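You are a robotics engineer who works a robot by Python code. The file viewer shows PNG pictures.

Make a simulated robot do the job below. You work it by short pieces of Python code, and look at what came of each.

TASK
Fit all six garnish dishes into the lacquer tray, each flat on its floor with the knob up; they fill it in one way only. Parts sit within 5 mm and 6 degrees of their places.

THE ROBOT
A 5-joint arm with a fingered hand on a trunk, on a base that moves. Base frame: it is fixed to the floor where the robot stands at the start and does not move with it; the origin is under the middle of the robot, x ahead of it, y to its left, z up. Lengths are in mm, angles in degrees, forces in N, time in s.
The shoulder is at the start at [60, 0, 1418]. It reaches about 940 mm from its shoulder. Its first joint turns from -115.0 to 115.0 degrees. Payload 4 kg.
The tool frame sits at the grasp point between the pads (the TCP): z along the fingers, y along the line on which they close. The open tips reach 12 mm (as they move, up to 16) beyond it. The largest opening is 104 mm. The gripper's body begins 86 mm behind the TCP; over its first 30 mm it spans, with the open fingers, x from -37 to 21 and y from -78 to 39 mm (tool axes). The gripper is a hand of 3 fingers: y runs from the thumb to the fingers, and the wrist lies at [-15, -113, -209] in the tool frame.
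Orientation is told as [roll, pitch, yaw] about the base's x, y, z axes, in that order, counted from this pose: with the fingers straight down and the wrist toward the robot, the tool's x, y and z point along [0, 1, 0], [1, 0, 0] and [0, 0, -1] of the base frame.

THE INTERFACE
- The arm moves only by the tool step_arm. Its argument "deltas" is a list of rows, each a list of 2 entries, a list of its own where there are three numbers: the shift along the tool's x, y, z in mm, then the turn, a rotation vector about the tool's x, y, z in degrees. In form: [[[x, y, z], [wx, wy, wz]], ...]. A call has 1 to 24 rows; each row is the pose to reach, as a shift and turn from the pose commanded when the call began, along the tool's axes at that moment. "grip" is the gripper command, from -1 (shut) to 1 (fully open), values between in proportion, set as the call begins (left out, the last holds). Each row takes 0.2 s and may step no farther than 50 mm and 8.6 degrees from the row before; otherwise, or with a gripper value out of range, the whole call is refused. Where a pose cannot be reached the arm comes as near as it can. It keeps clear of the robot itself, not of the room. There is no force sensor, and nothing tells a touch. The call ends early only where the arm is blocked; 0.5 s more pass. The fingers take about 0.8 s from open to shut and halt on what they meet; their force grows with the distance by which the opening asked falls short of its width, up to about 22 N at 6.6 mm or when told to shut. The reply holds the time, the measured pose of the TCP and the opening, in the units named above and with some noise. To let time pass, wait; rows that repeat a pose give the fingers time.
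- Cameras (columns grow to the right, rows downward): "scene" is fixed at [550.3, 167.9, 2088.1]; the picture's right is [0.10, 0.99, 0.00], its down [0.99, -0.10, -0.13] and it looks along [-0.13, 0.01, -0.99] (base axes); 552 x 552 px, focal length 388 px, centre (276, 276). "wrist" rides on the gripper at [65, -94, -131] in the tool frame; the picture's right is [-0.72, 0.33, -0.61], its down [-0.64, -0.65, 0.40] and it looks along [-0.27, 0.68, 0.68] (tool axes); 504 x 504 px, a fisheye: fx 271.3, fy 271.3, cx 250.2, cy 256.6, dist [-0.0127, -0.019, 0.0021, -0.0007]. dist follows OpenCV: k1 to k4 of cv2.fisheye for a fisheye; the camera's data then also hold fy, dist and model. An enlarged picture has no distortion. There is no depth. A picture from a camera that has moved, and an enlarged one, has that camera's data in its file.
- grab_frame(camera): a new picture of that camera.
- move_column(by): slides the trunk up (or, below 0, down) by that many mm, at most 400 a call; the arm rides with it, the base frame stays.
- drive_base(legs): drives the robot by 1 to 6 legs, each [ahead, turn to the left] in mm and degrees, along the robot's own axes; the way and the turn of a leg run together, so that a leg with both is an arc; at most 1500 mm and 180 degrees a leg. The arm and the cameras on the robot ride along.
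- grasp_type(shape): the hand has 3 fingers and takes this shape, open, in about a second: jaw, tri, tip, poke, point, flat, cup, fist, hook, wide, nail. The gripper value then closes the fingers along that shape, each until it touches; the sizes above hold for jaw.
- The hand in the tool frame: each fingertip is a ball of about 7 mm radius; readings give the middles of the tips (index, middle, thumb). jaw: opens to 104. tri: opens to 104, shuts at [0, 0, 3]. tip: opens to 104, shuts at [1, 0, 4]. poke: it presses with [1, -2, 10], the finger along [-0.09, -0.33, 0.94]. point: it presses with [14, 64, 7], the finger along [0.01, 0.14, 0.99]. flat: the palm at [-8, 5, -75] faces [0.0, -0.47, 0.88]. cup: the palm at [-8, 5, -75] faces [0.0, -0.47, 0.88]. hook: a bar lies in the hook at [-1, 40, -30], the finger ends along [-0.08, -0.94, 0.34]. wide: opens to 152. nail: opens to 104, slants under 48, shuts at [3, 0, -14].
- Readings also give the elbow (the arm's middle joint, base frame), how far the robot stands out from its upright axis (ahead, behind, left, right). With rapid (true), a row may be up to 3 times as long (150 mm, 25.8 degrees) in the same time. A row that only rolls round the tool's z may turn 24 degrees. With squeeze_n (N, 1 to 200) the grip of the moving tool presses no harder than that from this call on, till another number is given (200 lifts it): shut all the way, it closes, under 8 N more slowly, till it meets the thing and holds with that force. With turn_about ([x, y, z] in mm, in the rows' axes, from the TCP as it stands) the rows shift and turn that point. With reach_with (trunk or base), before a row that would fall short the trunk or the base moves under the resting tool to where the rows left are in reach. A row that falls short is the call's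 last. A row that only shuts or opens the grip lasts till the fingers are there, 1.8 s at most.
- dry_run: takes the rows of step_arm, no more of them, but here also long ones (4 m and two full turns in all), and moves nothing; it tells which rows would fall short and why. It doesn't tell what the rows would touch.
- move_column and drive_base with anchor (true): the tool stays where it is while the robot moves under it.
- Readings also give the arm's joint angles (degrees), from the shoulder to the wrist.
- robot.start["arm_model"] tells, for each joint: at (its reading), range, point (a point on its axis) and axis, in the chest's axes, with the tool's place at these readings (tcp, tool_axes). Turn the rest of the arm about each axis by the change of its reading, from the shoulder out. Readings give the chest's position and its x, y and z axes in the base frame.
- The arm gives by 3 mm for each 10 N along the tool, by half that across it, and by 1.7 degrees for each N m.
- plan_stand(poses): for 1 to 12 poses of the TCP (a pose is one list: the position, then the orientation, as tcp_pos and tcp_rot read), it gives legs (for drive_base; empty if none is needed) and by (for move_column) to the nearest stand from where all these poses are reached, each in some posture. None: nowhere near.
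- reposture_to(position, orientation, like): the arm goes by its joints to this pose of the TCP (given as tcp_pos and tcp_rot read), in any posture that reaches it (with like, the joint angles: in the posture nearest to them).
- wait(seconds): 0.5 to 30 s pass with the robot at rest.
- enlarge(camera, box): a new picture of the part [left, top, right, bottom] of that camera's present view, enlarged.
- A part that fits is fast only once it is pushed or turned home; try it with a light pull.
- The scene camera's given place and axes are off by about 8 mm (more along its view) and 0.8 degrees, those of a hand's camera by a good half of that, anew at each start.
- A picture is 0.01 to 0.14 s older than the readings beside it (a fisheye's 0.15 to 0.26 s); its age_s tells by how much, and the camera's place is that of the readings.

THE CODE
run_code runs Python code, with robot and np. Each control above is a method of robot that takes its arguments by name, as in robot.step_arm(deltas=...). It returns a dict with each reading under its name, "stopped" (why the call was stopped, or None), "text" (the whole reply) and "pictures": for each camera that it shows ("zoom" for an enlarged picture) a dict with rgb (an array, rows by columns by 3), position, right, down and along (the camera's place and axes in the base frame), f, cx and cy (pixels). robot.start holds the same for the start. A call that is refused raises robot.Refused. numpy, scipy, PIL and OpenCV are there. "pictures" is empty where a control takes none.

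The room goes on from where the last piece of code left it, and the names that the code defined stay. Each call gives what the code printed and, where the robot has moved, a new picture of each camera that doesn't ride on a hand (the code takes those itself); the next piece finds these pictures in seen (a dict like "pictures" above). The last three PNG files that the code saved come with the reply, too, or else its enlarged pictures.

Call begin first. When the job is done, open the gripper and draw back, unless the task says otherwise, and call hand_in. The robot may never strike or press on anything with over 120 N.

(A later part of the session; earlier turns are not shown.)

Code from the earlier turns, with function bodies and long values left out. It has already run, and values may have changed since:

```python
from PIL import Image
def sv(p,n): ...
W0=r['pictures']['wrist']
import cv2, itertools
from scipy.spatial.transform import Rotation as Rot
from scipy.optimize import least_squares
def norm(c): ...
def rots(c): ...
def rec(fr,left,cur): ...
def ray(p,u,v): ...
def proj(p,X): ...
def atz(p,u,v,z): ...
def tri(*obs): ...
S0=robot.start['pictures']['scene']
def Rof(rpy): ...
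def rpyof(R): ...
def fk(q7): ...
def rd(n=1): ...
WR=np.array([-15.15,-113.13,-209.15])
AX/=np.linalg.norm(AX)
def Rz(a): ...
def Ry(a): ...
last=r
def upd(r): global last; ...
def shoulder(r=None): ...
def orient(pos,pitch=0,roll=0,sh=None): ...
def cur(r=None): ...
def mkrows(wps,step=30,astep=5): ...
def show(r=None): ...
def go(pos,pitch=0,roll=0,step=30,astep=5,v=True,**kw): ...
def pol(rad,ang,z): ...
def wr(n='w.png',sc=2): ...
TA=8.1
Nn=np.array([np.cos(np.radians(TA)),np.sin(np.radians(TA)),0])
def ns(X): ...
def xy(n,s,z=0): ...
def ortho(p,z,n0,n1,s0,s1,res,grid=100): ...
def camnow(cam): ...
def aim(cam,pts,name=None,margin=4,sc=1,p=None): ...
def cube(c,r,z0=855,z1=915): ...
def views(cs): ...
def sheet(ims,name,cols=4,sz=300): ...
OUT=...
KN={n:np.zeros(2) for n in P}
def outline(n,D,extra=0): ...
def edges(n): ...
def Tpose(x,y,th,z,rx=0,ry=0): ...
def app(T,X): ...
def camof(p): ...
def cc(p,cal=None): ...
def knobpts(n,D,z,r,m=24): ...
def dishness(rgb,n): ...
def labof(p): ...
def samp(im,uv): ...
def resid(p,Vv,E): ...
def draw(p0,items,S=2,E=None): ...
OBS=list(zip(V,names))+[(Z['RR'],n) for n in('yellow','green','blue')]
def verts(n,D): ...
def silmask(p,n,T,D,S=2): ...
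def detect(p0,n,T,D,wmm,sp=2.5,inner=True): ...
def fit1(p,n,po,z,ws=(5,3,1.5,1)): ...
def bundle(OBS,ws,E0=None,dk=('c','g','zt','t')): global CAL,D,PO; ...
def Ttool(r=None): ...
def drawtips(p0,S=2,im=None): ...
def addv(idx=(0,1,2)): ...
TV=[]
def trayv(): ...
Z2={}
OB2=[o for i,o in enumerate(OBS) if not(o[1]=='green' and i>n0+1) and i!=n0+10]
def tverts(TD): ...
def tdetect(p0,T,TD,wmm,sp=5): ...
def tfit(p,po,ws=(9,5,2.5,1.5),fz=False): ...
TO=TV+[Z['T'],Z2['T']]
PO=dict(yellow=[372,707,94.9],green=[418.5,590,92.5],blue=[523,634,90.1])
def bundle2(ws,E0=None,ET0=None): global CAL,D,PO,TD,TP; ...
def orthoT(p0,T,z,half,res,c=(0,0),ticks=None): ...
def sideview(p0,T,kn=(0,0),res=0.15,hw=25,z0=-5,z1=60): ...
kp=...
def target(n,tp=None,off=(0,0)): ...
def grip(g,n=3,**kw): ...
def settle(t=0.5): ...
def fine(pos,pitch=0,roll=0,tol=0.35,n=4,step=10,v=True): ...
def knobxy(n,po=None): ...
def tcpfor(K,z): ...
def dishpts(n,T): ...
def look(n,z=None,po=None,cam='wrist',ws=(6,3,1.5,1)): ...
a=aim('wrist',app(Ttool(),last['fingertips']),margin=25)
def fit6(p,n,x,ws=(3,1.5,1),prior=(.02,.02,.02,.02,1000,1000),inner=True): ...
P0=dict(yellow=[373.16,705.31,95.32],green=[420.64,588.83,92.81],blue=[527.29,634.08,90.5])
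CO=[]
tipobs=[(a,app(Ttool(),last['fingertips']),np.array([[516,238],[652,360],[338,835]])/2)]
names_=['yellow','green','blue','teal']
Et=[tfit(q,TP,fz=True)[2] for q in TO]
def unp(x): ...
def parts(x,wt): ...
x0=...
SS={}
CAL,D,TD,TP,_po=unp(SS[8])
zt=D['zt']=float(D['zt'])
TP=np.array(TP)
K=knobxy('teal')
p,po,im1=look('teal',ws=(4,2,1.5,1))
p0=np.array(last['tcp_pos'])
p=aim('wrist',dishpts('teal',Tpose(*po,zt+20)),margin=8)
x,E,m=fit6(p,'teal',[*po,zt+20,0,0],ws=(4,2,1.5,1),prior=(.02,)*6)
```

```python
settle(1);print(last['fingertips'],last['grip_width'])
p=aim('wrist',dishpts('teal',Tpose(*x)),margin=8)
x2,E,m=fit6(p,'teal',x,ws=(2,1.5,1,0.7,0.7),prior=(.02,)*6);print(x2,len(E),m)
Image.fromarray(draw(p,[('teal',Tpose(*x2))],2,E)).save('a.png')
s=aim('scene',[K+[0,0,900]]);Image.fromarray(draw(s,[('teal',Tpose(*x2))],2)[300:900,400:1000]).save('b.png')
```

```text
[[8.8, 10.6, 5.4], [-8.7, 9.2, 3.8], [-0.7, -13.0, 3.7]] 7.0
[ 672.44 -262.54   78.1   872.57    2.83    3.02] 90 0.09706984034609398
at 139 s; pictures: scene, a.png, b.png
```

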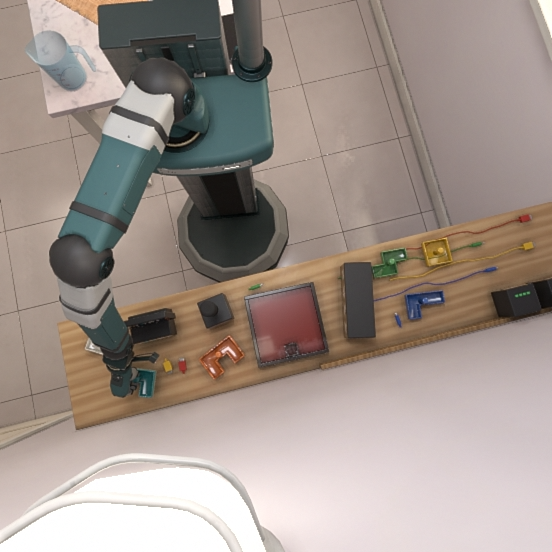

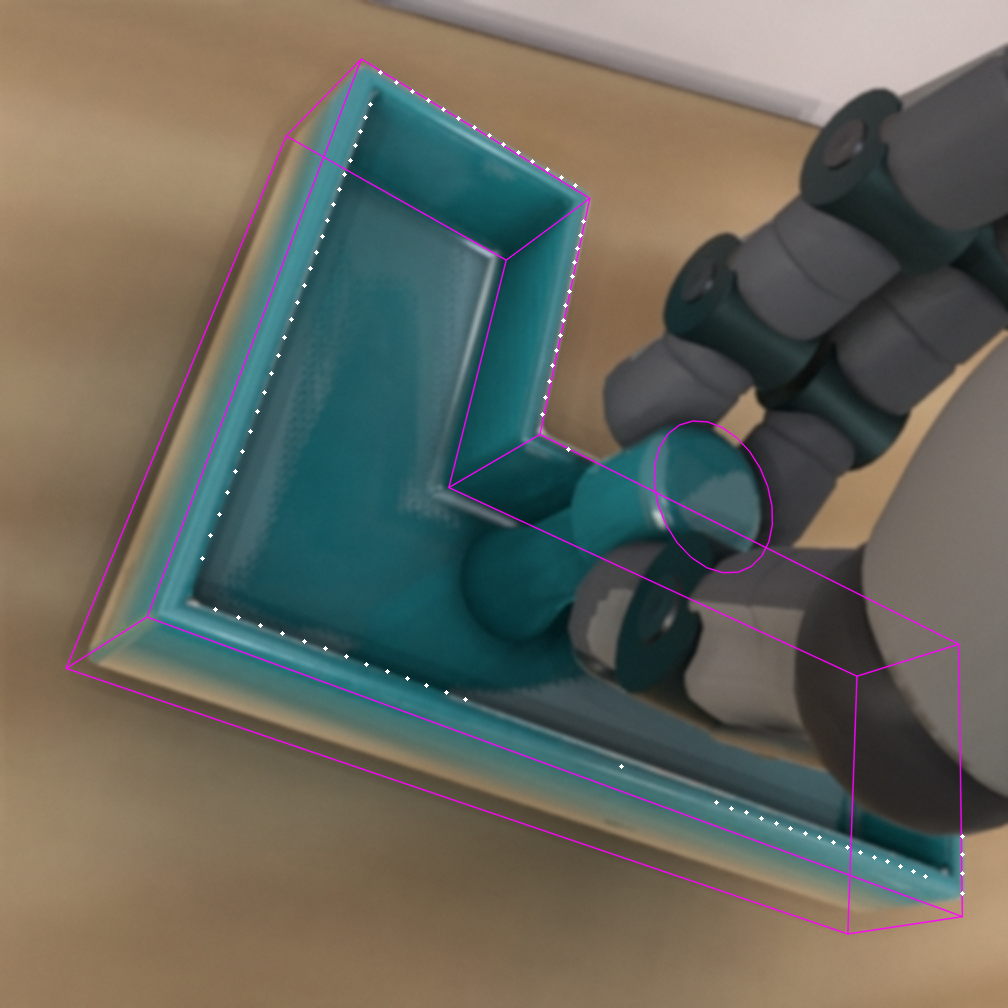

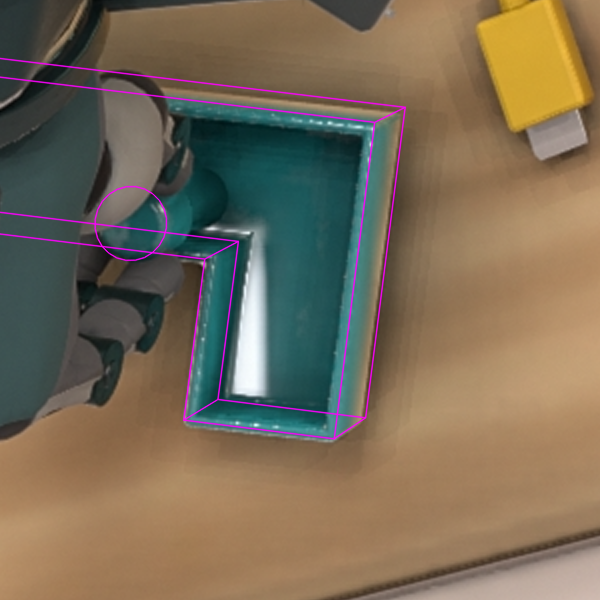

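```python
def rimsamples(n,sp=2.5):
    q=outline(n,D,D['t']/2);S=[]
    for i in range(len(q)):
        a,b=q[i],q[(i+1)%len(q)];L=np.linalg.norm(b-a);t=(b-a)/L
        for s in np.arange(4,L-3.9,sp):S.append([*(a+s*t),*t,t[1],-t[0],i])
    return np.array(S)
def profs(p0,n,T,S,o):
    X=S[:,None,None,:2]+o[None,:,None,None]*S[:,None,None,4:6]+np.array([-1,0,1.])[None,None,:,None]*S[:,None,None,2:4]
    sh=X.shape[:3];X=app(T,np.c_[X.reshape(-1,2),np.full(np.prod(sh),D['h'])]);uv=proj(cc(p0),X).reshape(sh[0],-1,2)
    N=p0['rgb'].shape[0];ins=(uv.min((1,2))>2)&(uv.max((1,2))<N-2)
    if 'd'+n not in p0:p0['d'+n]=dishness(p0['rgb'],n)
    return samp(labof(p0),uv).reshape(*sh,3).mean(2),samp(p0['d'+n],uv).reshape(sh).mean(2),ins
def track(ref,Tref,p0,n,x,ws=(3,1.5,1,.7),prior=(.02,)*6,hw=2.8):
    S=rimsamples(n);st=0.1;o=np.arange(-hw,hw+.01,st);A,dA,iA=profs(ref,n,Tref,S,o);mid=np.abs(o)<1.2
    _,Km=silmask(cc(ref),n,Tref,D);u=np.clip(proj(cc(ref),app(Tref,np.c_[S[:,:2],np.full(len(S),D['h'])]))*2,0,Km.shape[0]-1).astype(int)
    okA=iA&(dA[:,mid].mean(1)>0.45)&(Km[u[:,1],u[:,0]]==0);gA=np.gradient(A,axis=1);x=np.array(x,float);x0=x.copy();pc=cc(p0)
    for w in ws:
        k=int(w/st);o2=np.arange(-k,len(o)+k)*st-hw;T=Tpose(*x);B,dB,iB=profs(p0,n,T,S,o2);gB=np.gradient(B,axis=1);E=[]
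        for i in np.where(okA&iB)[0]:
            Wd=np.lib.stride_tricks.sliding_window_view(gB[i],len(o),axis=0);a=gA[i].T
            c=(Wd*a).sum((1,2))/np.sqrt((Wd**2).sum((1,2))*(a**2).sum()+1e-9);j=c.argmax()
            if c[j]>0.72 and 0<j<len(c)-1 and dB[i,j:j+len(o)][mid].mean()>0.35:
                sft=(j-k+0.5*(c[j-1]-c[j+1])/(c[j-1]-2*c[j]+c[j+1]))*st;X=np.r_[S[i,:2]+sft*S[i,4:6],D['h']]
                u,u2=proj(pc,app(T,[X,X+np.r_[S[i,2:4],0]]));tg=u2-u;sc=pc['f']/((T[:3,3]-pc['position'])@pc['along']);tg/=np.linalg.norm(tg)
                E.append([*S[i,:2],D['h'],*u,tg[1],-tg[0],sc,S[i,6]])
        E=np.array(E);f=lambda x:((proj(pc,app(Tpose(*x),E[:,:3]))-E[:,3:5])*E[:,5:7]).sum(1)/E[:,7]
        s=least_squares(lambda x:np.r_[f(x),(x-x0)*prior],x,loss='cauchy',f_scale=0.2);x=s.x
    return x,E,np.median(np.abs(f(x)))
ref=CO[-2][0];por=fit1(ref,'teal',PO['teal'],zt,ws=(3,1.5,1))[0];print(por)
x3,E,m=track(ref,Tpose(*por,zt),p,'teal',[675,-264,76.5,zt+20,0,0]);print(x3,len(E),m,np.bincount(E[:,8].astype(int)))
sheet([draw(ref,[('teal',Tpose(*por,zt))],2),draw(p,[('teal',Tpose(*x3))],2,E)],'a.png',2,700)
```

```text
[ 676.82 -265.3    76.19]
[ 673.91 -264.31   78.43  871.09    0.7     1.77] 69 0.011141594820207655 [ 0  0 13 12 28 16]
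at 139 s; pictures: a.png
```

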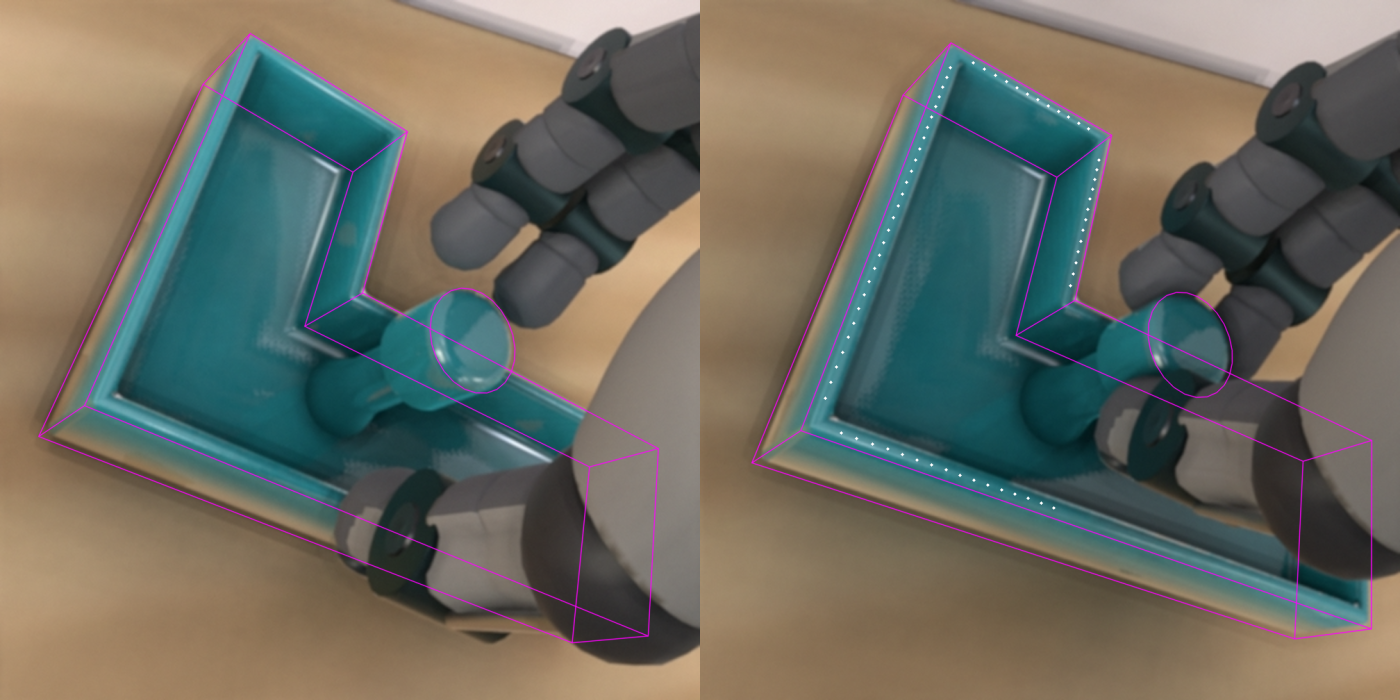

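```python
def xof(T):
    z=T[:3,2];ax=np.cross([0,0,1],z);s=np.linalg.norm(ax);rv=ax/s*np.arcsin(s) if s>1e-9 else ax
    M=Rot.from_rotvec(-rv).as_matrix()@T[:3,:3];return np.r_[T[:2,3],np.degrees(np.arctan2(M[1,0],M[0,0])),T[2,3],np.degrees(rv[:2])]
H=dict(n='teal',T=np.linalg.inv(Ttool())@Tpose(*x3),ref=p,Tref=Tpose(*x3))
def held(): return Ttool()@H['T']
def inhand(upd_=True,ws=(2,1,.7)):
    n=H['n'];T=held();p=aim('wrist',dishpts(n,T),margin=8);x0=xof(T)
    x,E,m=track(H['ref'],H['Tref'],p,n,x0,ws=ws);print('inhand',x,'slip',x-x0,len(E),m.round(3))
    if upd_:H['T']=np.linalg.inv(Ttool())@Tpose(*x)
    return draw(p,[(n,Tpose(*x))],2,E)
def heading(): return np.degrees(np.arctan2(last['chest axes'][0][1],last['chest axes'][0][0]))
def centre(): return np.array(last['chest position'][:2]+[0.])
def standline(Tdish):
    T=Tdish@np.linalg.inv(H['T']);w=app(T,[WR])[0];a=T[:3,:3]@AX;a[2]=0;a/=np.linalg.norm(a);w[2]=0;return w,a
go(np.array(last['tcp_pos'])*[1,1,0]+[0,0,1150],step=20);go(pol(420,-15,1150),step=20);settle()
im=inhand()
tg=target('teal');w,a_=standline(Tpose(*tg,zt));print(tg,'plane dir rel',np.degrees(np.arctan2(a_[1],a_[0]))-TA,'shoulder at n=45:',ns(w-a_*(ns(w)[0]-45)/(a_@Nn)),ns(centre()))
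```

```text
tcp [670.2, -265.9, 1149.6] [0.1, -0.1, -26.6] w 6.8 q [26.6, 46.7, 0.0, 97.3, 0.0, -1.1, 0.0] chest [45.6, -0.5, 1418.4] hd 0.0 t 142.0
tcp [512.2, -111.4, 1151.1] [-0.2, 0.0, -17.0] w 6.8 q [17.3, 28.4, 0.0, 139.1, 0.0, -24.5, -0.3] chest [45.5, -0.3, 1418.4] hd 0.0 t 145.5
inhand [ 513.88 -111.21   87.06 1110.09    0.      2.79] slip [ 1.24  0.13 -0.76  2.11 -0.3   0.58] 94 0.011
[478.43 242.61  96.67] plane dir rel -14.749227159509797 shoulder at n=45: [ 45.   277.04   0.  ] [44.81 -6.68  0.  ]
at 146 s; pictures: scene, 236_zoom.png
```

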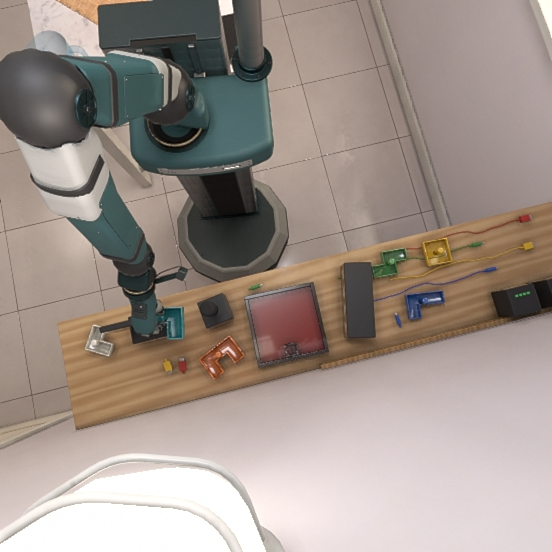

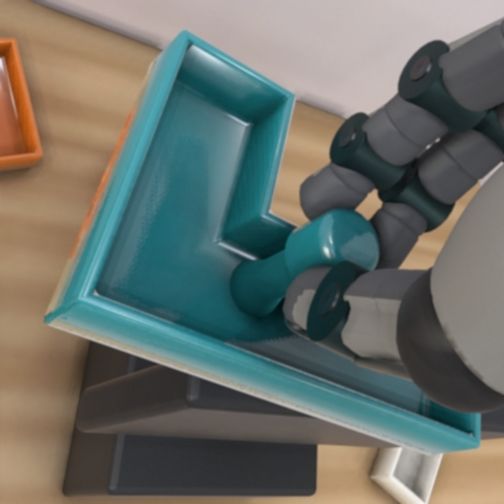

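```python
def wrap(a): return (a+180)%360-180
def armdir(): d=np.array(last['tcp_pos'])-shoulder();return np.degrees(np.arctan2(d[1],d[0]))
def swing(ang,rad=420,z=1150):
    a0=armdir();d=wrap(ang-heading())-wrap(a0-heading());k=int(np.ceil(abs(d)/15))
    wps=[(pol(rad,a0+d*(i+1)/k,z),0,0) for i in range(k)]
    for i in range(0,k,5): 
        r=upd(robot.step_arm(deltas=mkrows(wps[i:i+5],40,6)))
        if r['stopped']:break
def drive(legs,**kw):
    r=upd(robot.drive_base(legs=legs,**kw));print('base',ns(centre())[:2],'hd rel %.2f'%(heading()-TA),'shoulder',ns(shoulder())[:2],r['stands out'],r['clock']);return r
r=drive([[0,TA+90-heading()]]);print(r['text'])
```

```text
base [44.73 -6.47] hd rel 90.76 shoulder [43.93 53.53] [514.0, 286.0, 326.0, 326.0] 150.7
clock: 150.7
tcp_pos: [82.2, 478.5, 1152.5]
tcp_rot: [-0.2, -0.1, 82.0]
grip_width: 5.8
shape: tri
fingertips: [[9.8, 11.9, 5.1], [-8.0, 8.0, 3.7], [0.6, -12.8, 2.7]]
joint angles: [17.2, 28.4, 0.0, 139.0, 0.0, -24.5, -0.3]
elbow: [62.5, 252.4, 1699.0]
trunk travel left (down, up): [-931.0, 59.0]
robot x, y, heading: [45.6, 0.9, 99.0]
stands out: [514.0, 286.0, 326.0, 326.0]
chest position: [45.2, -0.1, 1418.4]
chest axes: [[-0.1541, 0.9881, -0.0001], [-0.9881, -0.1541, 0.0], [0.0, 0.0001, 1.0]]
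at 151 s; pictures: scene
```

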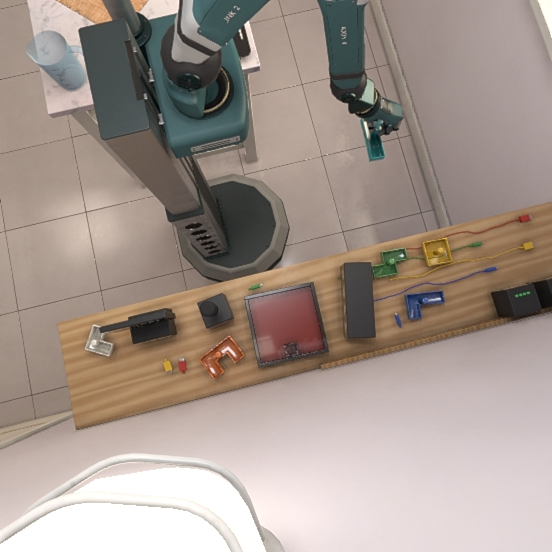

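```python
def rel():
    T=H['T'];k=app(T,[[*KN[H['n']],38]])[0];M=np.diag([1,-1,-1.,1])@T;print('knob in tool',k,'yaw,tilt',xof(M)[[2,4,5]],'tips',last['fingertips'],last['grip_width'])
rel();im=inhand();rel()
swing(TA+0);settle();im=inhand();rel()
def alongdist(Tdish):
    w,a=standline(Tdish);h=Rz(heading())[:,0];d=w-shoulder();nrm=np.array([-a[1],a[0],0]);return (d@nrm)/(h@nrm)
d=alongdist(Tpose(*tg,zt));print(d)
drive([[d,0]]);settle();im=inhand();rel();print(alongdist(Tpose(*tg,zt)))
```

```text
knob in tool [0.55 0.6  2.91] yaw,tilt [14.07  2.66  0.61] tips [[9.8, 11.9, 5.1], [-8.0, 8.0, 3.7], [0.6, -12.8, 2.7]] 5.8
inhand [  82.25  479.2  -174.71 1110.35   -3.98   -0.03] slip [ 0.52 -1.2  -0.77 -1.15 -1.33  0.42] 34 0.022
knob in tool [-0.24  0.39  4.04] yaw,tilt [13.3   4.04  0.38] tips [[9.8, 11.9, 5.1], [-8.0, 8.0, 3.7], [0.6, -12.8, 2.7]] 5.8
inhand [ 453.04  119.23  110.32 1108.12    0.09    4.05] slip [ 0.07 -0.33  1.02 -1.23  0.88  0.17] 53 0.022
knob in tool [-1.23  0.49  5.28] yaw,tilt [14.32  4.12 -0.51] tips [[10.0, 9.2, 3.9], [-9.3, 8.3, 4.2], [-0.7, -13.1, 3.5]] 7.2
241.59095932937691
base [ 40.8  234.89] hd rel 90.79 shoulder [ 39.98 294.89] [286.0, 286.0, 326.0, 470.0] 158.3
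inhand [ 415.79  360.47  110.35 1107.85    0.4     3.16] slip [-0.55  1.24 -0.07  1.03  0.32 -0.89] 78 0.017
knob in tool [-0.08 -0.54  4.26] yaw,tilt [14.25  3.2  -0.73] tips [[10.0, 9.2, 3.9], [-9.3, 8.3, 4.2], [-0.7, -13.1, 3.5]] 7.2
-0.3469115428425205
at 159 s; pictures: scene, 241_zoom.png, 246_zoom.png, 250_zoom.png
```

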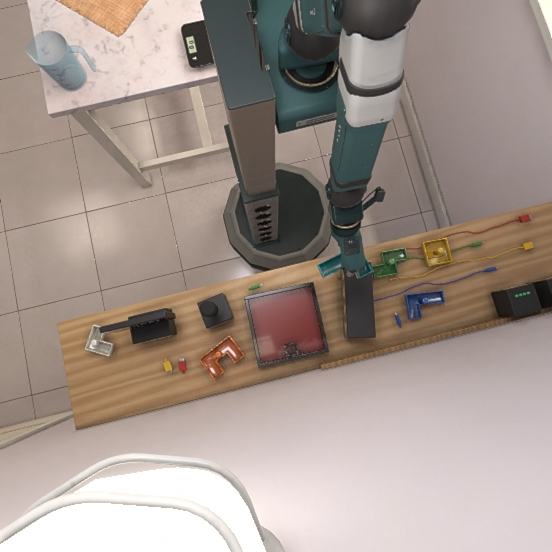

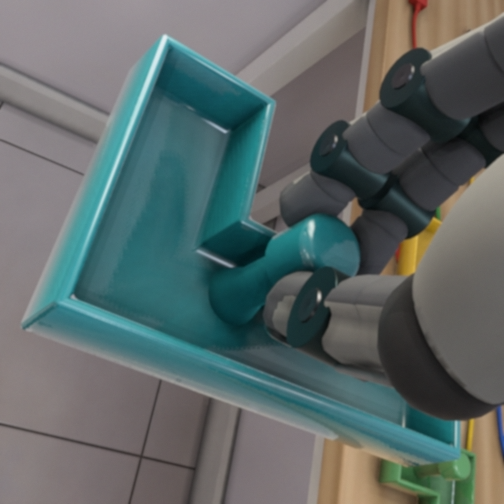

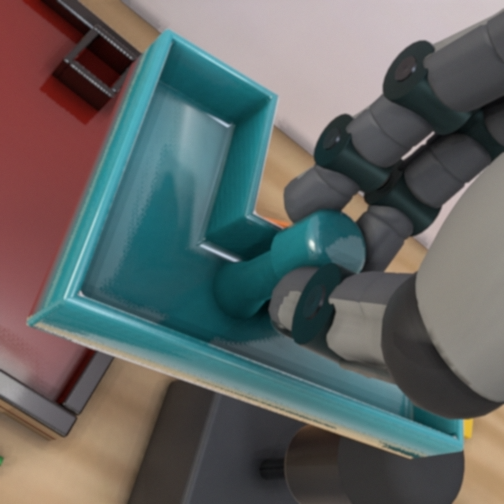

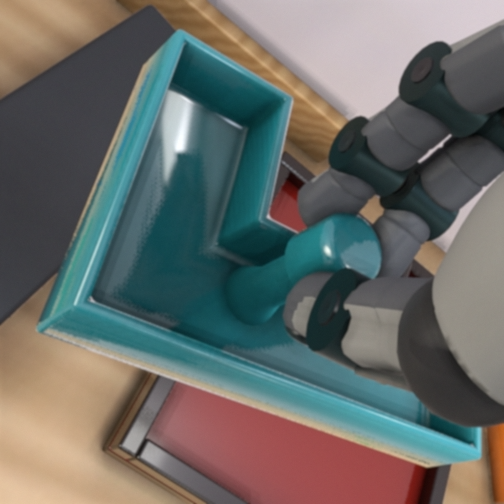

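```python
H['ref']=aim('wrist',dishpts('teal',held()),margin=8);H['Tref']=held()
import io,contextlib
def quiet(f,*a,**k):
    with contextlib.redirect_stdout(io.StringIO()): return f(*a,**k)
for i in range(3): settle(1);quiet(inhand);rel()
go(tcpfor(xy(504,172),1000),step=20);settle();quiet(inhand);rel()
for d in ([0,0,0],[0,0,0],[1,0,0],[1,0,0],[-1,0,0],[0,1,0],[0,-1,0],[0,0,1],[0,0,1],[0,0,-1]):
    T0=Ttool();upd(robot.step_arm(deltas=[[d,[0,0,0]]]));T1=Ttool();settle();T2=Ttool()
    M=np.linalg.inv(T0)@T2;print(d,(np.linalg.inv(T0)@T1)[:3,3],M[:3,3],np.degrees(Rot.from_matrix(M[:3,:3]).as_rotvec()),end=' ');quiet(inhand);rel()
```

```text
knob in tool [-0.33  0.94  6.58] yaw,tilt [14.31  3.29 -0.75] tips [[10.0, 9.2, 3.9], [-9.3, 8.3, 4.2], [-0.7, -13.1, 3.5]] 7.2
knob in tool [-0.36  0.74  6.78] yaw,tilt [14.67  2.47 -0.89] tips [[10.0, 9.2, 3.9], [-9.3, 8.3, 4.2], [-0.7, -13.1, 3.5]] 6.5
knob in tool [-0.47  0.72  6.69] yaw,tilt [14.67  2.47 -0.88] tips [[10.0, 9.2, 3.9], [-9.3, 8.3, 4.2], [-0.7, -13.1, 3.5]] 6.5
tcp [473.6, 241.6, 997.5] [0.2, -0.1, -9.0] w 6.5 q [107.7, 59.2, 0.0, 117.9, 0.0, -34.2, 0.2] chest [5.8, 240.6, 1417.8] hd 98.9 t 164.4
knob in tool [1.5  0.71 2.96] yaw,tilt [14.82  2.58 -1.17] tips [[10.0, 9.2, 3.9], [-9.3, 8.3, 4.2], [-0.7, -13.1, 3.5]] 6.5
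[0, 0, 0] [0.02 0.1  0.  ] [0.11 0.08 0.  ] [-0.  0.  0.] knob in tool [1.52 0.72 2.95] yaw,tilt [14.83  2.61 -1.17] tips [[10.0, 9.2, 3.9], [-9.3, 8.3, 4.2], [-0.7, -13.1, 3.5]] 6.5
[0, 0, 0] [-0.  0.  0.] [-0.1   0.02 -0.  ] [-0.  0.  0.] knob in tool [2.14 0.45 3.24] yaw,tilt [11.34  1.62 -1.42] tips [[10.0, 9.2, 3.9], [-9.3, 8.3, 4.2], [1.2, -13.7, 3.5]] 6.1
[1, 0, 0] [ 1.51  0.58 -1.19] [ 1.51  0.58 -1.19] [ 0.   0.  -0.1] knob in tool [-0.3   0.24  4.9 ] yaw,tilt [13.1   0.84 -2.21] tips [[10.0, 9.2, 3.9], [-9.3, 8.3, 4.2], [0.9, -13.8, 4.6]] 4.8
[1, 0, 0] [-0.11 -0.08  0.2 ] [-0.3   0.05 -0.3 ] [-0.   0.1  0. ] knob in tool [1.68 0.36 4.86] yaw,tilt [13.18  0.86 -2.19] tips [[10.0, 9.2, 3.9], [-9.3, 8.3, 4.2], [0.9, -13.8, 4.6]] 4.8
[-1, 0, 0] [-0.63  1.11 -0.5 ] [-0.73  1.13 -0.5 ] [ 0.  -0.1  0. ] knob in tool [ 1.43 -0.07  7.  ] yaw,tilt [13.16  0.94 -2.23] tips [[10.0, 9.2, 3.9], [-9.3, 8.3, 4.2], [0.9, -13.8, 4.6]] 4.8
[0, 1, 0] [0.76 0.99 0.51] [0.75 0.89 0.61] [-0.  0. -0.] knob in tool [-0.2  -1.27  5.93] yaw,tilt [13.27  0.94 -2.3 ] tips [[10.0, 9.2, 3.9], [-9.3, 8.3, 4.2], [0.9, -13.8, 4.6]] 4.8
[0, -1, 0] [-0.92 -1.98 -0.01] [-1.11 -1.95 -0.51] [-0.   0.1  0. ] knob in tool [1.22 1.12 6.67] yaw,tilt [13.32  0.89 -2.19] tips [[10.0, 9.2, 3.9], [-9.3, 8.3, 4.2], [0.9, -13.8, 4.6]] 4.8
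[0, 0, 1] [0.89 0.56 1.31] [0.91 0.66 1.31] [ 0.  -0.1  0. ] knob in tool [-0.41  0.1   6.03] yaw,tilt [13.17  0.92 -2.37] tips [[10.0, 9.2, 3.9], [-9.3, 8.3, 4.2], [1.0, -12.8, 2.9]] 4.9
[0, 0, 1] [-0.17  0.23  0.5 ] [-0.47 -0.43  0.7 ] [-0.  0. -0.] knob in tool [0.36 0.07 5.46] yaw,tilt [13.44  1.38 -2.53] tips [[10.0, 9.2, 3.9], [-9.3, 8.3, 4.2], [1.0, -12.8, 2.9]] 4.9
[0, 0, -1] [ 0.46  0.34 -0.9 ] [ 0.36  0.35 -1.1 ] [-0.  0. -0.] knob in tool [1.23 0.81 6.33] yaw,tilt [13.41  1.3  -2.6 ] tips [[10.0, 9.2, 3.9], [-9.3, 8.3, 4.2], [1.0, -12.8, 2.9]] 4.9
at 175 s; pictures: scene, 298_zoom.png, 302_zoom.png, 306_zoom.png
```

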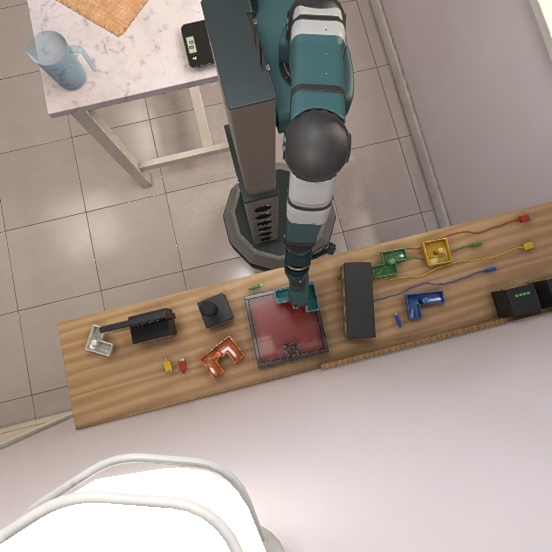

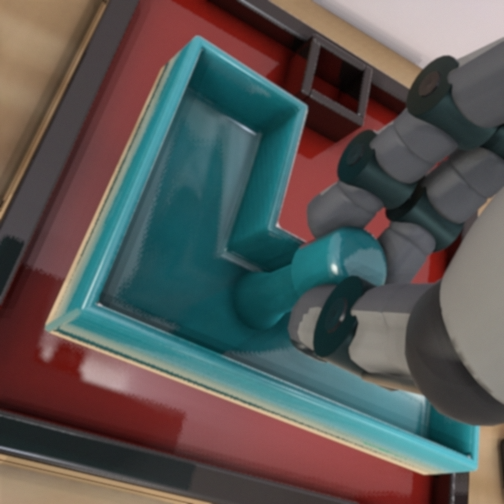

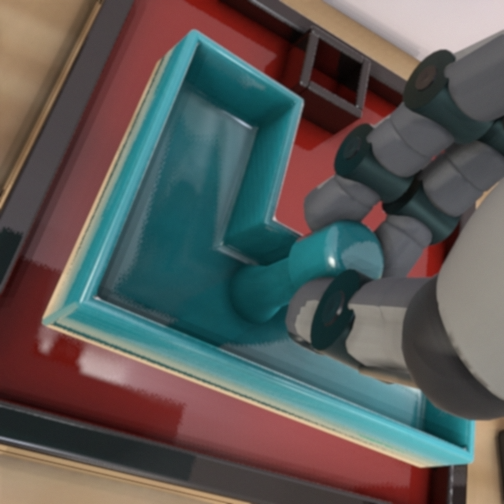

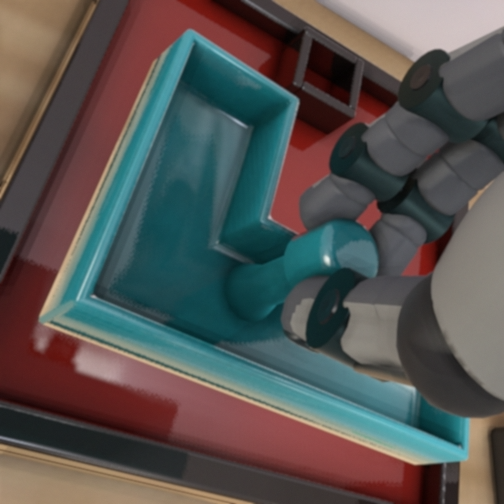

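```python
Ms=[]
for q in [o[0] for o in OBS]+TV:
    if q.get('cam')=='wrist':
        T=np.eye(4);T[:3,:3]=np.c_[q['right'],q['down'],q['along']];T[:3,3]=q['position'];Ms.append(np.linalg.inv(Ttool(q['st']))@T)
Ms=np.array(Ms);TCAM=np.eye(4);TCAM[:3,:3]=Rot.from_matrix(Ms[:,:3,:3]).mean().as_matrix();TCAM[:3,3]=Ms[:,:3,3].mean(0)
print(TCAM,Ms[:,:3,3].std(0),np.degrees((Rot.from_matrix(TCAM[:3,:3]).inv()*Rot.from_matrix(Ms[:,:3,:3])).as_rotvec()).std(0))
ST={}
def sync():
    p,R,pi,ro,_=cur();ST.update(p=p,pitch=pi,roll=ro,sh=shoulder(),k=1)
def TC():
    T=np.eye(4);T[:3,:3]=orient(ST['p'],ST['pitch'],ST['roll'],ST['sh'])[0];T[:3,3]=ST['p'];return T
def mv(pos,pitch=None,roll=None,step=20,astep=5,learn=None,v=False,**kw):
    b=np.r_[pos,ST['pitch'] if pitch is None else pitch,ST['roll'] if roll is None else roll];a=np.r_[ST['p'],ST['pitch'],ST['roll']];dist=np.linalg.norm(b[:3]-a[:3])
    n=max(1,int(np.ceil(dist/step)))
    while True:
        cs_=[a+(b-a)*i/n for i in range(n+1)];Rs=[orient(c[:3],c[3],c[4],ST['sh'])[0] for c in cs_]
        if max(np.degrees(Rot.from_matrix(Rs[i].T@Rs[i+1]).magnitude()) for i in range(n))<=astep:break
        n+=1
    for i0 in range(0,n,24):
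        i1=min(n,i0+24);Rc=Rs[i0]
        rows=[[(Rc.T@(cs_[i][:3]-cs_[i0][:3])).tolist(),np.degrees(Rot.from_matrix(Rc.T@Rs[i]).as_rotvec()).tolist()] for i in range(i0+1,i1+1)]
        r=upd(robot.step_arm(deltas=rows,**kw))
        if r['stopped'] or 'short' in r['text']: print(r['text']);sync();raise RuntimeError('move ended early')
    ST.update(p=b[:3],pitch=b[3],roll=b[4]);p,R,pi,ro,_=cur();e=p-b[:3]
    if np.linalg.norm(e)>4:print('LARGE deviation',e)
    if (dist>15 if learn is None else learn):
        ST['k']=min(ST['k']+1,5);g=1/ST['k'];ST['p']=ST['p']+g*e;ST['pitch']+=g*(pi-b[3]);ST['roll']+=g*(ro-b[4]);ST['sh']=ST['sh']+g*(shoulder()-ST['sh'])
    if v: print('dev',e,end=' ');show()
    return e
def fixcam(p):
    T=TC()@TCAM;p.update(position=T[:3,3].copy(),right=T[:3,0].copy(),down=T[:3,1].copy(),along=T[:3,2].copy());return p
_aim=aim;WPROTO={k:v for k,v in W0.items() if k!='lab'}
def aim(cam,pts,name=None,margin=4,sc=1):
    z=_aim(cam,pts,name,margin,sc,p=cc(fixcam(dict(WPROTO))) if cam=='wrist' else cc(S0))
    return fixcam(z) if cam=='wrist' else z
def held(): return TC()@H['T']
def inhand(ws=(3,1.5,.7),v=True):
    n=H['n'];T=held();p=aim('wrist',dishpts(n,T),margin=8);x0=xof(T)
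    x,E,m=track(H['ref'],H['Tref'],p,n,x0,ws=ws)
    if v:print('inhand',x,'slip',x-x0,len(E),m.round(3))
    H['T']=np.linalg.inv(TC())@Tpose(*x);H['p']=p
    return draw(p,[(n,Tpose(*x))],2,E)
sync();im=inhand(ws=(4,3,1.5,.7));rel()
K=xy(525,125);mv(np.r_[K[:2],960],0,0);mv(np.r_[K[:2],908],step=10,v=True);settle();im=inhand();rel()
Image.fromarray(im).save('a.png')
```

```text
[[  -0.72   -0.64   -0.27   65.37]
 [   0.33   -0.65    0.68  -94.1 ]
 [  -0.61    0.4     0.68 -131.39]
 [   0.      0.      0.      1.  ]] [1.09 0.82 0.68] [0.09 0.07 0.11]
inhand [477.83 245.69  94.58 956.2    2.81   0.59] slip [-0.64  0.46  0.05  1.69 -0.05 -0.07] 86 0.018
knob in tool [1.61 0.06 4.63] yaw,tilt [13.46  1.22 -2.57] tips [[10.0, 9.2, 3.9], [-9.3, 8.3, 4.2], [1.0, -12.8, 2.9]] 4.9
dev [ 0.05 -0.83  0.3 ] tcp [502.2, 196.9, 908.3] [-0.1, 0.2, -12.9] w 4.9 q [112.0, 75.2, 0.0, 100.5, 0.0, -32.6, -0.2] chest [5.6, 240.7, 1417.8] hd 98.9 t 178.0
inhand [504.72 200.13  91.26 865.4    1.68   1.39] slip [-0.33 -0.71  0.85 -0.07 -1.08  0.6 ] 92 0.026
knob in tool [1.58 0.14 4.65] yaw,tilt [14.31  1.56 -1.38] tips [[8.6, 11.1, 4.6], [-9.3, 8.3, 4.2], [-0.1, -13.1, 3.2]] 4.9
at 178 s; pictures: scene, a.png
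```

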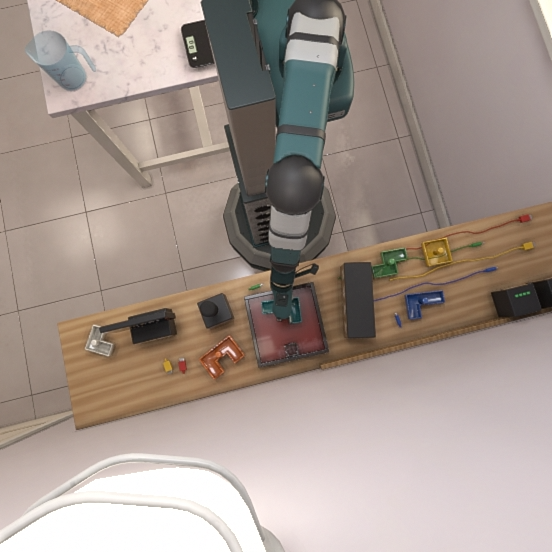

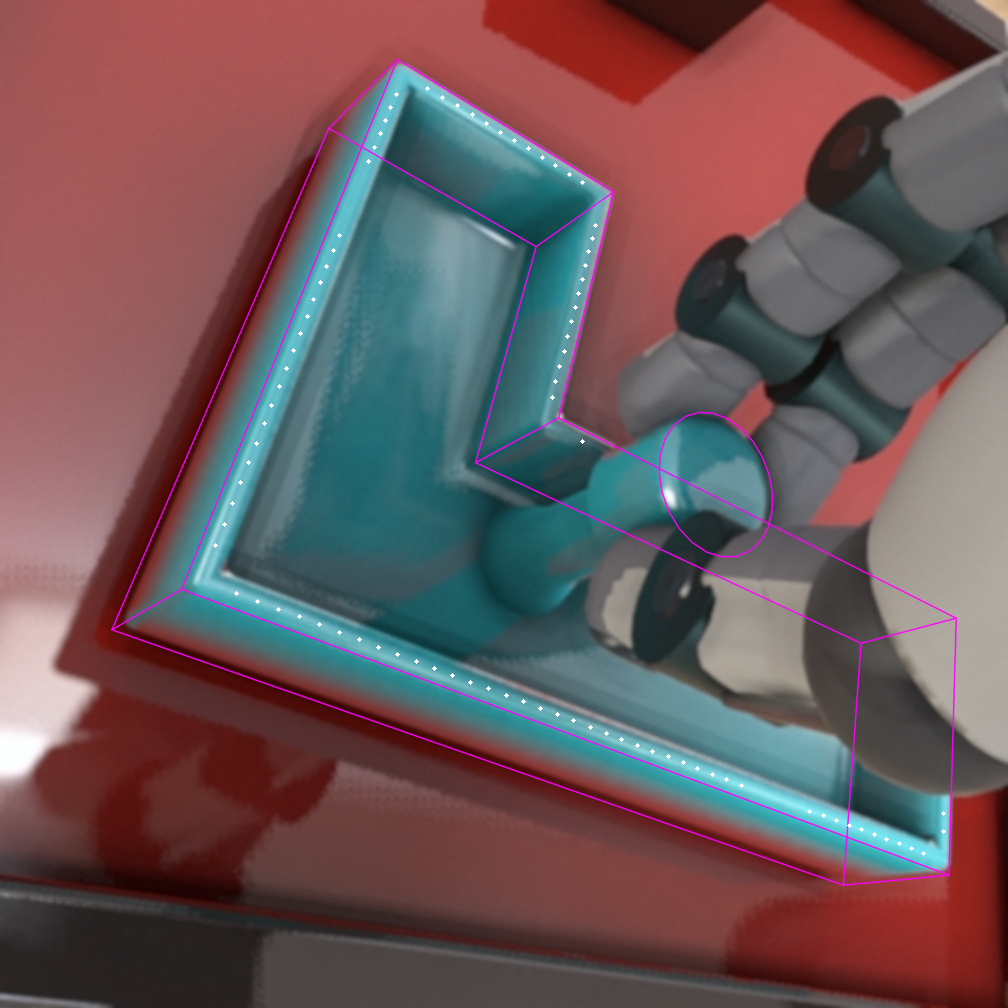

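```python
def rel():
    T=H['T'];k=app(T,[[*KN[H['n']],38]])[0];M=np.diag([1,-1,-1.,1])@T;print('knob',k,'yaw,tilt',xof(M)[[2,4,5]],'bottom z %.1f..%.1f'%(lambda z:(z.min(),z.max()))(app(held(),verts(H['n'],D))[:len(OUT[H['n']]),2]),last['grip_width'],last['clock'])
mv(ST['p']+xy(0,3,-4));settle();inhand(v=False);rel()
grip(-1,n=2,squeeze_n=200)
for i in range(10): settle(1.5);inhand(v=False);rel()
print(last['fingertips'])
```

```text
knob [ 1.56 -0.17  4.4 ] yaw,tilt [13.64 -0.09 -0.16] bottom z 861.5..861.8 5.3 179.4
knob [0.87 0.21 4.12] yaw,tilt [13.59 -0.01 -0.17] bottom z 861.8..862.2 5.9 181.5
knob [0.86 0.21 4.12] yaw,tilt [13.58 -0.01 -0.17] bottom z 861.8..862.2 5.9 183.0
knob [0.87 0.21 4.11] yaw,tilt [13.58 -0.01 -0.17] bottom z 861.8..862.2 5.9 184.5
knob [0.87 0.22 4.11] yaw,tilt [13.58 -0.   -0.17] bottom z 861.8..862.2 5.9 186.0
knob [0.87 0.22 4.11] yaw,tilt [13.58  0.   -0.17] bottom z 861.8..862.2 5.9 187.5
knob [0.87 0.22 4.11] yaw,tilt [13.58 -0.   -0.17] bottom z 861.8..862.2 5.9 189.0
knob [1.21 0.31 3.98] yaw,tilt [13.62 -0.01 -0.18] bottom z 861.9..862.3 6.0 190.5
knob [1.21 0.31 3.99] yaw,tilt [13.62 -0.02 -0.18] bottom z 861.9..862.3 6.0 192.0
knob [1.21 0.31 3.98] yaw,tilt [13.63 -0.01 -0.19] bottom z 861.9..862.3 6.0 193.5
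knob [1.21 0.31 3.99] yaw,tilt [13.63 -0.02 -0.18] bottom z 861.9..862.3 6.0 195.0
[[9.2, 10.8, 3.8], [-8.7, 9.4, 4.0], [-0.5, -12.8, 3.1]]
at 195 s; pictures: scene, 333_zoom.png, 335_zoom.png, 337_zoom.png
```

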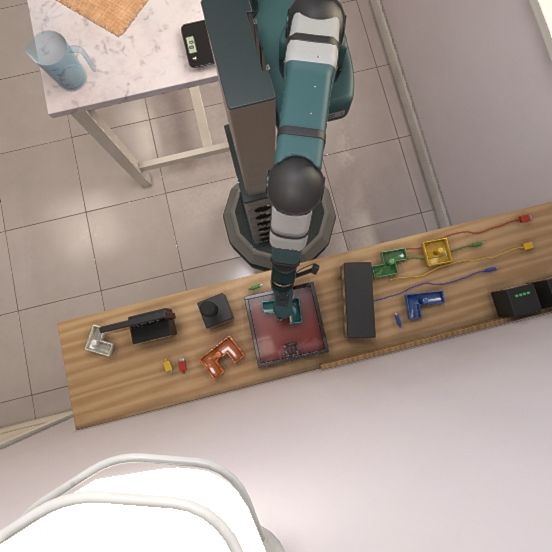

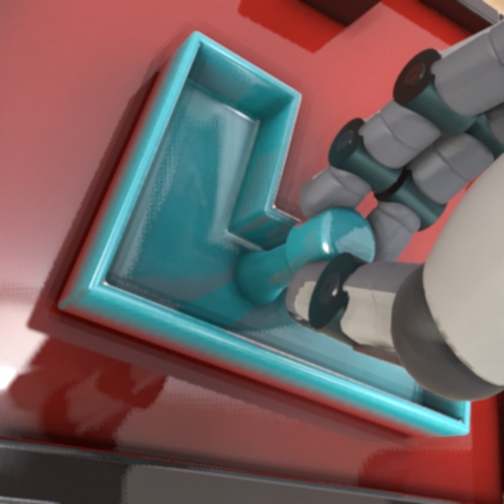

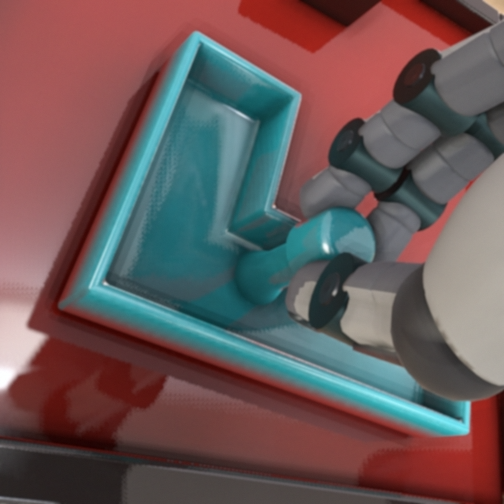

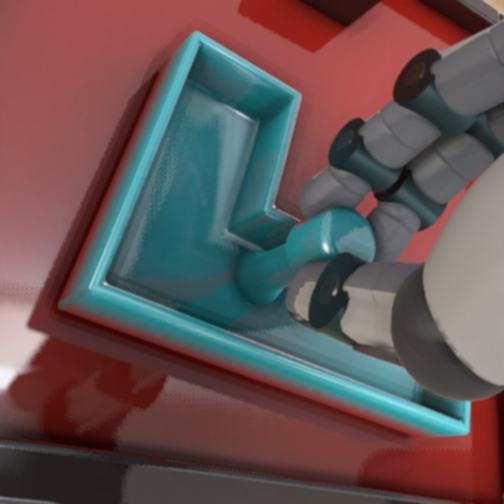

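```python
ZF=862.
TP=tfit(Z2['T'],TP,ws=(3,2,1.5))[0];print('tray',TP)
def Ttray(): return Tpose(*TP,TD['z'])
def intray(x,n):
    t=target(n);d=Rz(-TP[2])[:2,:2]@(np.array(x[:2])-t[:2]);return np.r_[d,wrap(x[2]-t[2])]
def sceneT(): 
    p=robot.enlarge(camera='scene',box=[241,278,334,371])['pictures']['zoom'];p['cam']='scene';return p
def topview(p,items=(),z=None,res=0.22,half=112,c=(0,0),E=None,grid=True):
    z=ZF+22 if z is None else z;T=Tpose(*TP,0);im=orthoT(p,T,z,half,res,c);Ti=np.linalg.inv(T)
    px=lambda q:np.c_[(q[:,0]-c[0]+half)/res-.5,(half-q[:,1]+c[1])/res-.5]
    for n,Td in items:
        m=len(OUT[n]);q=app(Ti@Td,verts(n,D))[m:2*m];cv2.polylines(im,[np.round(px(q)*16).astype(np.int32)],True,(255,0,255),1,cv2.LINE_AA,4)
    if grid:
        for a in range(-100,101,40):
            for b in range(-100,101,40):
                u=np.round(px(np.array([[a,b]]))[0]).astype(int);cv2.drawMarker(im,(int(u[0]),int(u[1])),(255,255,255),cv2.MARKER_CROSS,9,1)
    return im
s=sceneT();x=xof(held());print('wrist',intray(x,'teal'))
po,E,m=fit1(s,'teal',x[:3],x[3],ws=(4,2,1.5,1));print('scene',intray(po,'teal'),len(E),m)
print('tray now',tfit(s,TP,ws=(3,2,1.5))[0])
Image.fromarray(topview(s,[('teal',Tpose(*po,x[3]))])).save('a.png')
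```

```text
tray [553.66 201.24  96.64]
wrist [-43.96 -21.94  -5.74]
scene [-44.69 -21.49  -5.87] 94 0.10993666539888831
tray now [553.74 201.26  96.62]
at 195 s; pictures: a.png
```

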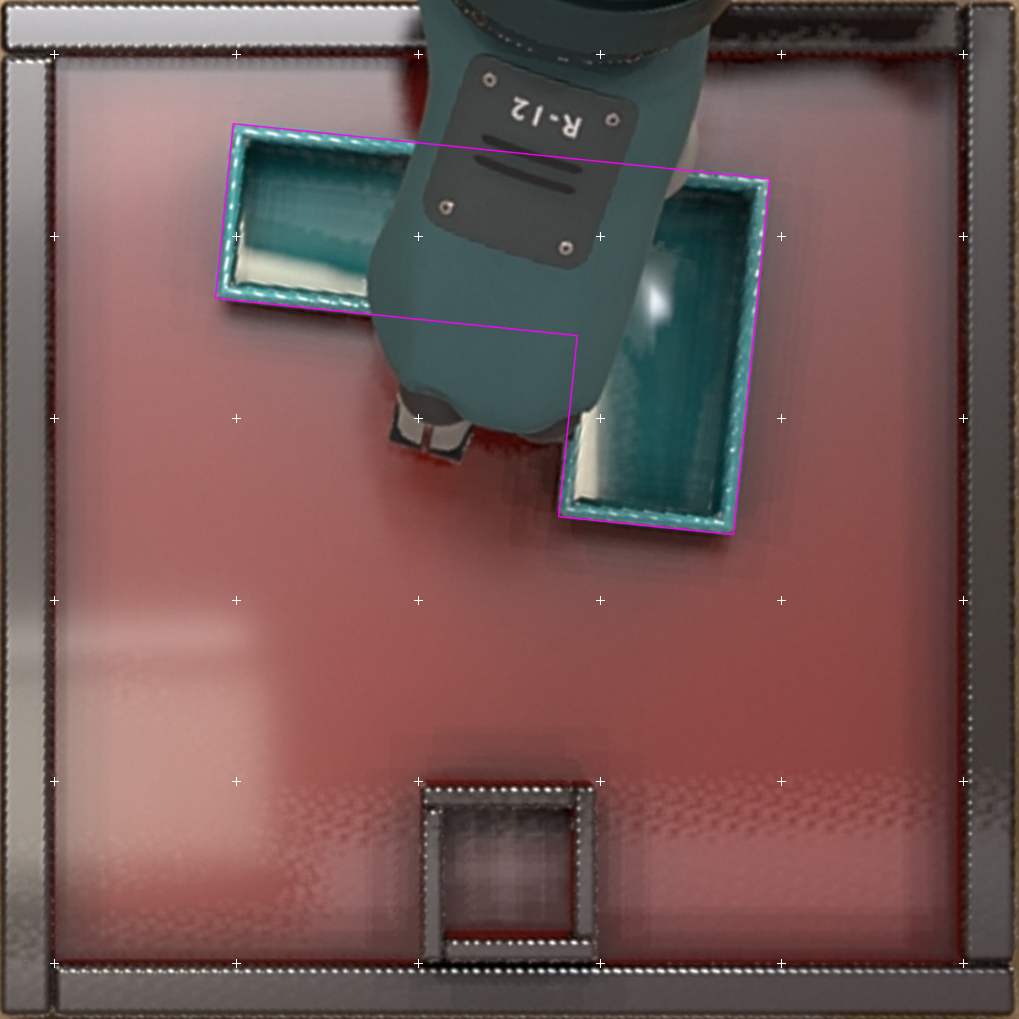

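```python
def solve(x,wt=0.6):
    # x: dish x,y,yaw,z (level)
    def pose(u):
        T=np.eye(4);T[:3,:3]=orient(u[:3],u[3],u[4],ST['sh'])[0];T[:3,3]=u[:3];return xof(T@H['T'])
    def f(u):
        y=pose(u);return np.r_[(y[[0,1,3]]-np.array(x)[[0,1,3]])*10,wrap(y[2]-x[2]),y[4:]*wt]
    u=least_squares(f,np.r_[ST['p'],ST['pitch'],ST['roll']]).x;y=pose(u);return u,np.r_[wrap(y[2]-x[2]),y[4:]]
BIAS=np.zeros(3)   # scene minus wrist estimate
def put(off,z,wt=0.6,step=10,v=True,dyaw=0,learn=False):
    t=target(H['n'],off=np.array(off,float))-BIAS;u,e=solve([t[0],t[1],t[2]+dyaw,z],wt)
    if v:print('pitch,roll',u[3:],'left yaw,tilt',e)
    mv(u[:3],u[3],u[4],step=step,learn=learn);settle();return e
def meas(name='a.png',others=(),ws=(3,1.5,1),res=0.25):
    global BIAS
    n=H['n'];im=inhand(v=False);x=xof(held());s=sceneT();x1=x.copy();x1[:3]+=BIAS
    y,E,m=fit6(s,n,x1,ws=ws,prior=(.02,.02,.02,1000,1000,1000));BIAS=y[:3]-x[:3];H['s']=s
    zb=app(held(),verts(n,D))[:len(OUT[n]),2]
    print('scene',intray(y,n),len(E),m.round(2),'bias',BIAS,'tilt',x[4:],'bottom %.1f..%.1f'%(zb.min(),zb.max()),'knob',app(H['T'],[[*KN[n],38]])[0],'w',last['grip_width'])
    if name: Image.fromarray(topview(s,[(n,Tpose(*y))],z=y[3]+22,res=res)).save(name)
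    return y
meas(None)
mv(ST['p']+[0,0,3.5]);settle();meas(None)
put((-4,-4),ZF+3.5,wt=5);y=meas()
```

```text
scene [-44.61 -21.43  -5.91] 92 0.11 bias [-0.43 -0.7  -0.16] tilt [0.15 0.12] bottom 861.9..862.3 knob [1.21 0.31 3.99] w 6.0
scene [-42.72 -20.22  -3.23] 119 0.1 bias [-0.48  0.6  -0.36] tilt [1.54 2.79] bottom 862.5..867.9 knob [0.68 0.86 4.5 ] w 5.7
pitch,roll [-2.91 -1.34] left yaw,tilt [ 1.54  0.08 -0.01]
scene [-2.79 -3.36  1.31] 110 0.08 bias [-0.7   1.08  0.04] tilt [1.08 0.8 ] bottom 864.2..867.1 knob [0.69 0.85 4.25] w 5.6
at 199 s; pictures: scene, a.png
```

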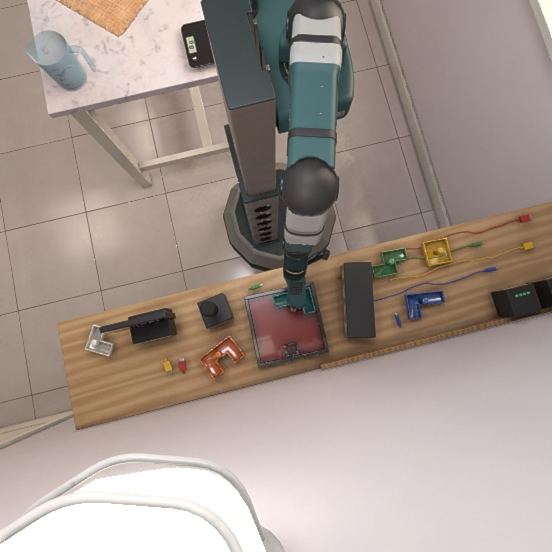

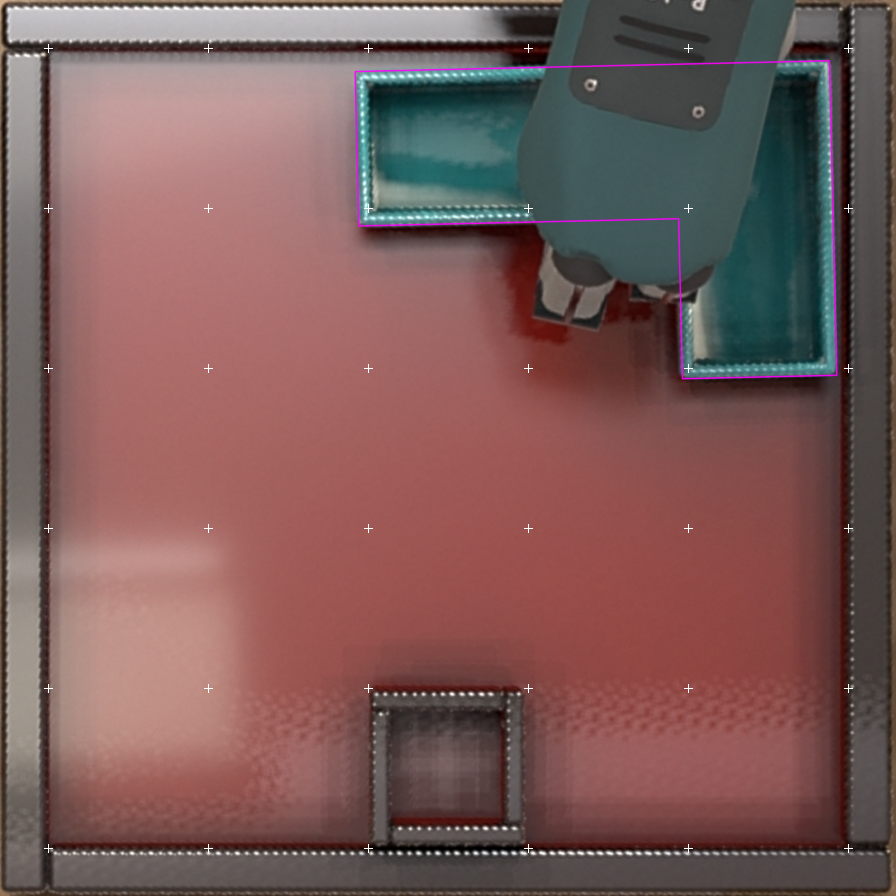

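```python
put((-1.5,-1.5),ZF+1.5,wt=0.8);y=meas(None)
put((1.2,1.2),ZF+0.3,wt=0.8,step=1.5);y=meas()
```

```text
pitch,roll [-3.84 -0.54] left yaw,tilt [ 0.7   1.45 -0.22]
scene [-2.16 -1.55  1.14] 104 0.14 bias [-0.23  0.35  0.07] tilt [ 0.35 -0.02] bottom 863.1..863.9 knob [1.45 0.54 4.13] w 5.7
pitch,roll [-3.86  0.53] left yaw,tilt [ 0.5   1.03 -0.15]
scene [0.48 0.91 0.5 ] 104 0.17 bias [ 0.39  0.14 -0.22] tilt [0.19 0.22] bottom 862.0..862.6 knob [1.51 0.52 4.1 ] w 5.9
at 201 s; pictures: scene, a.png
```

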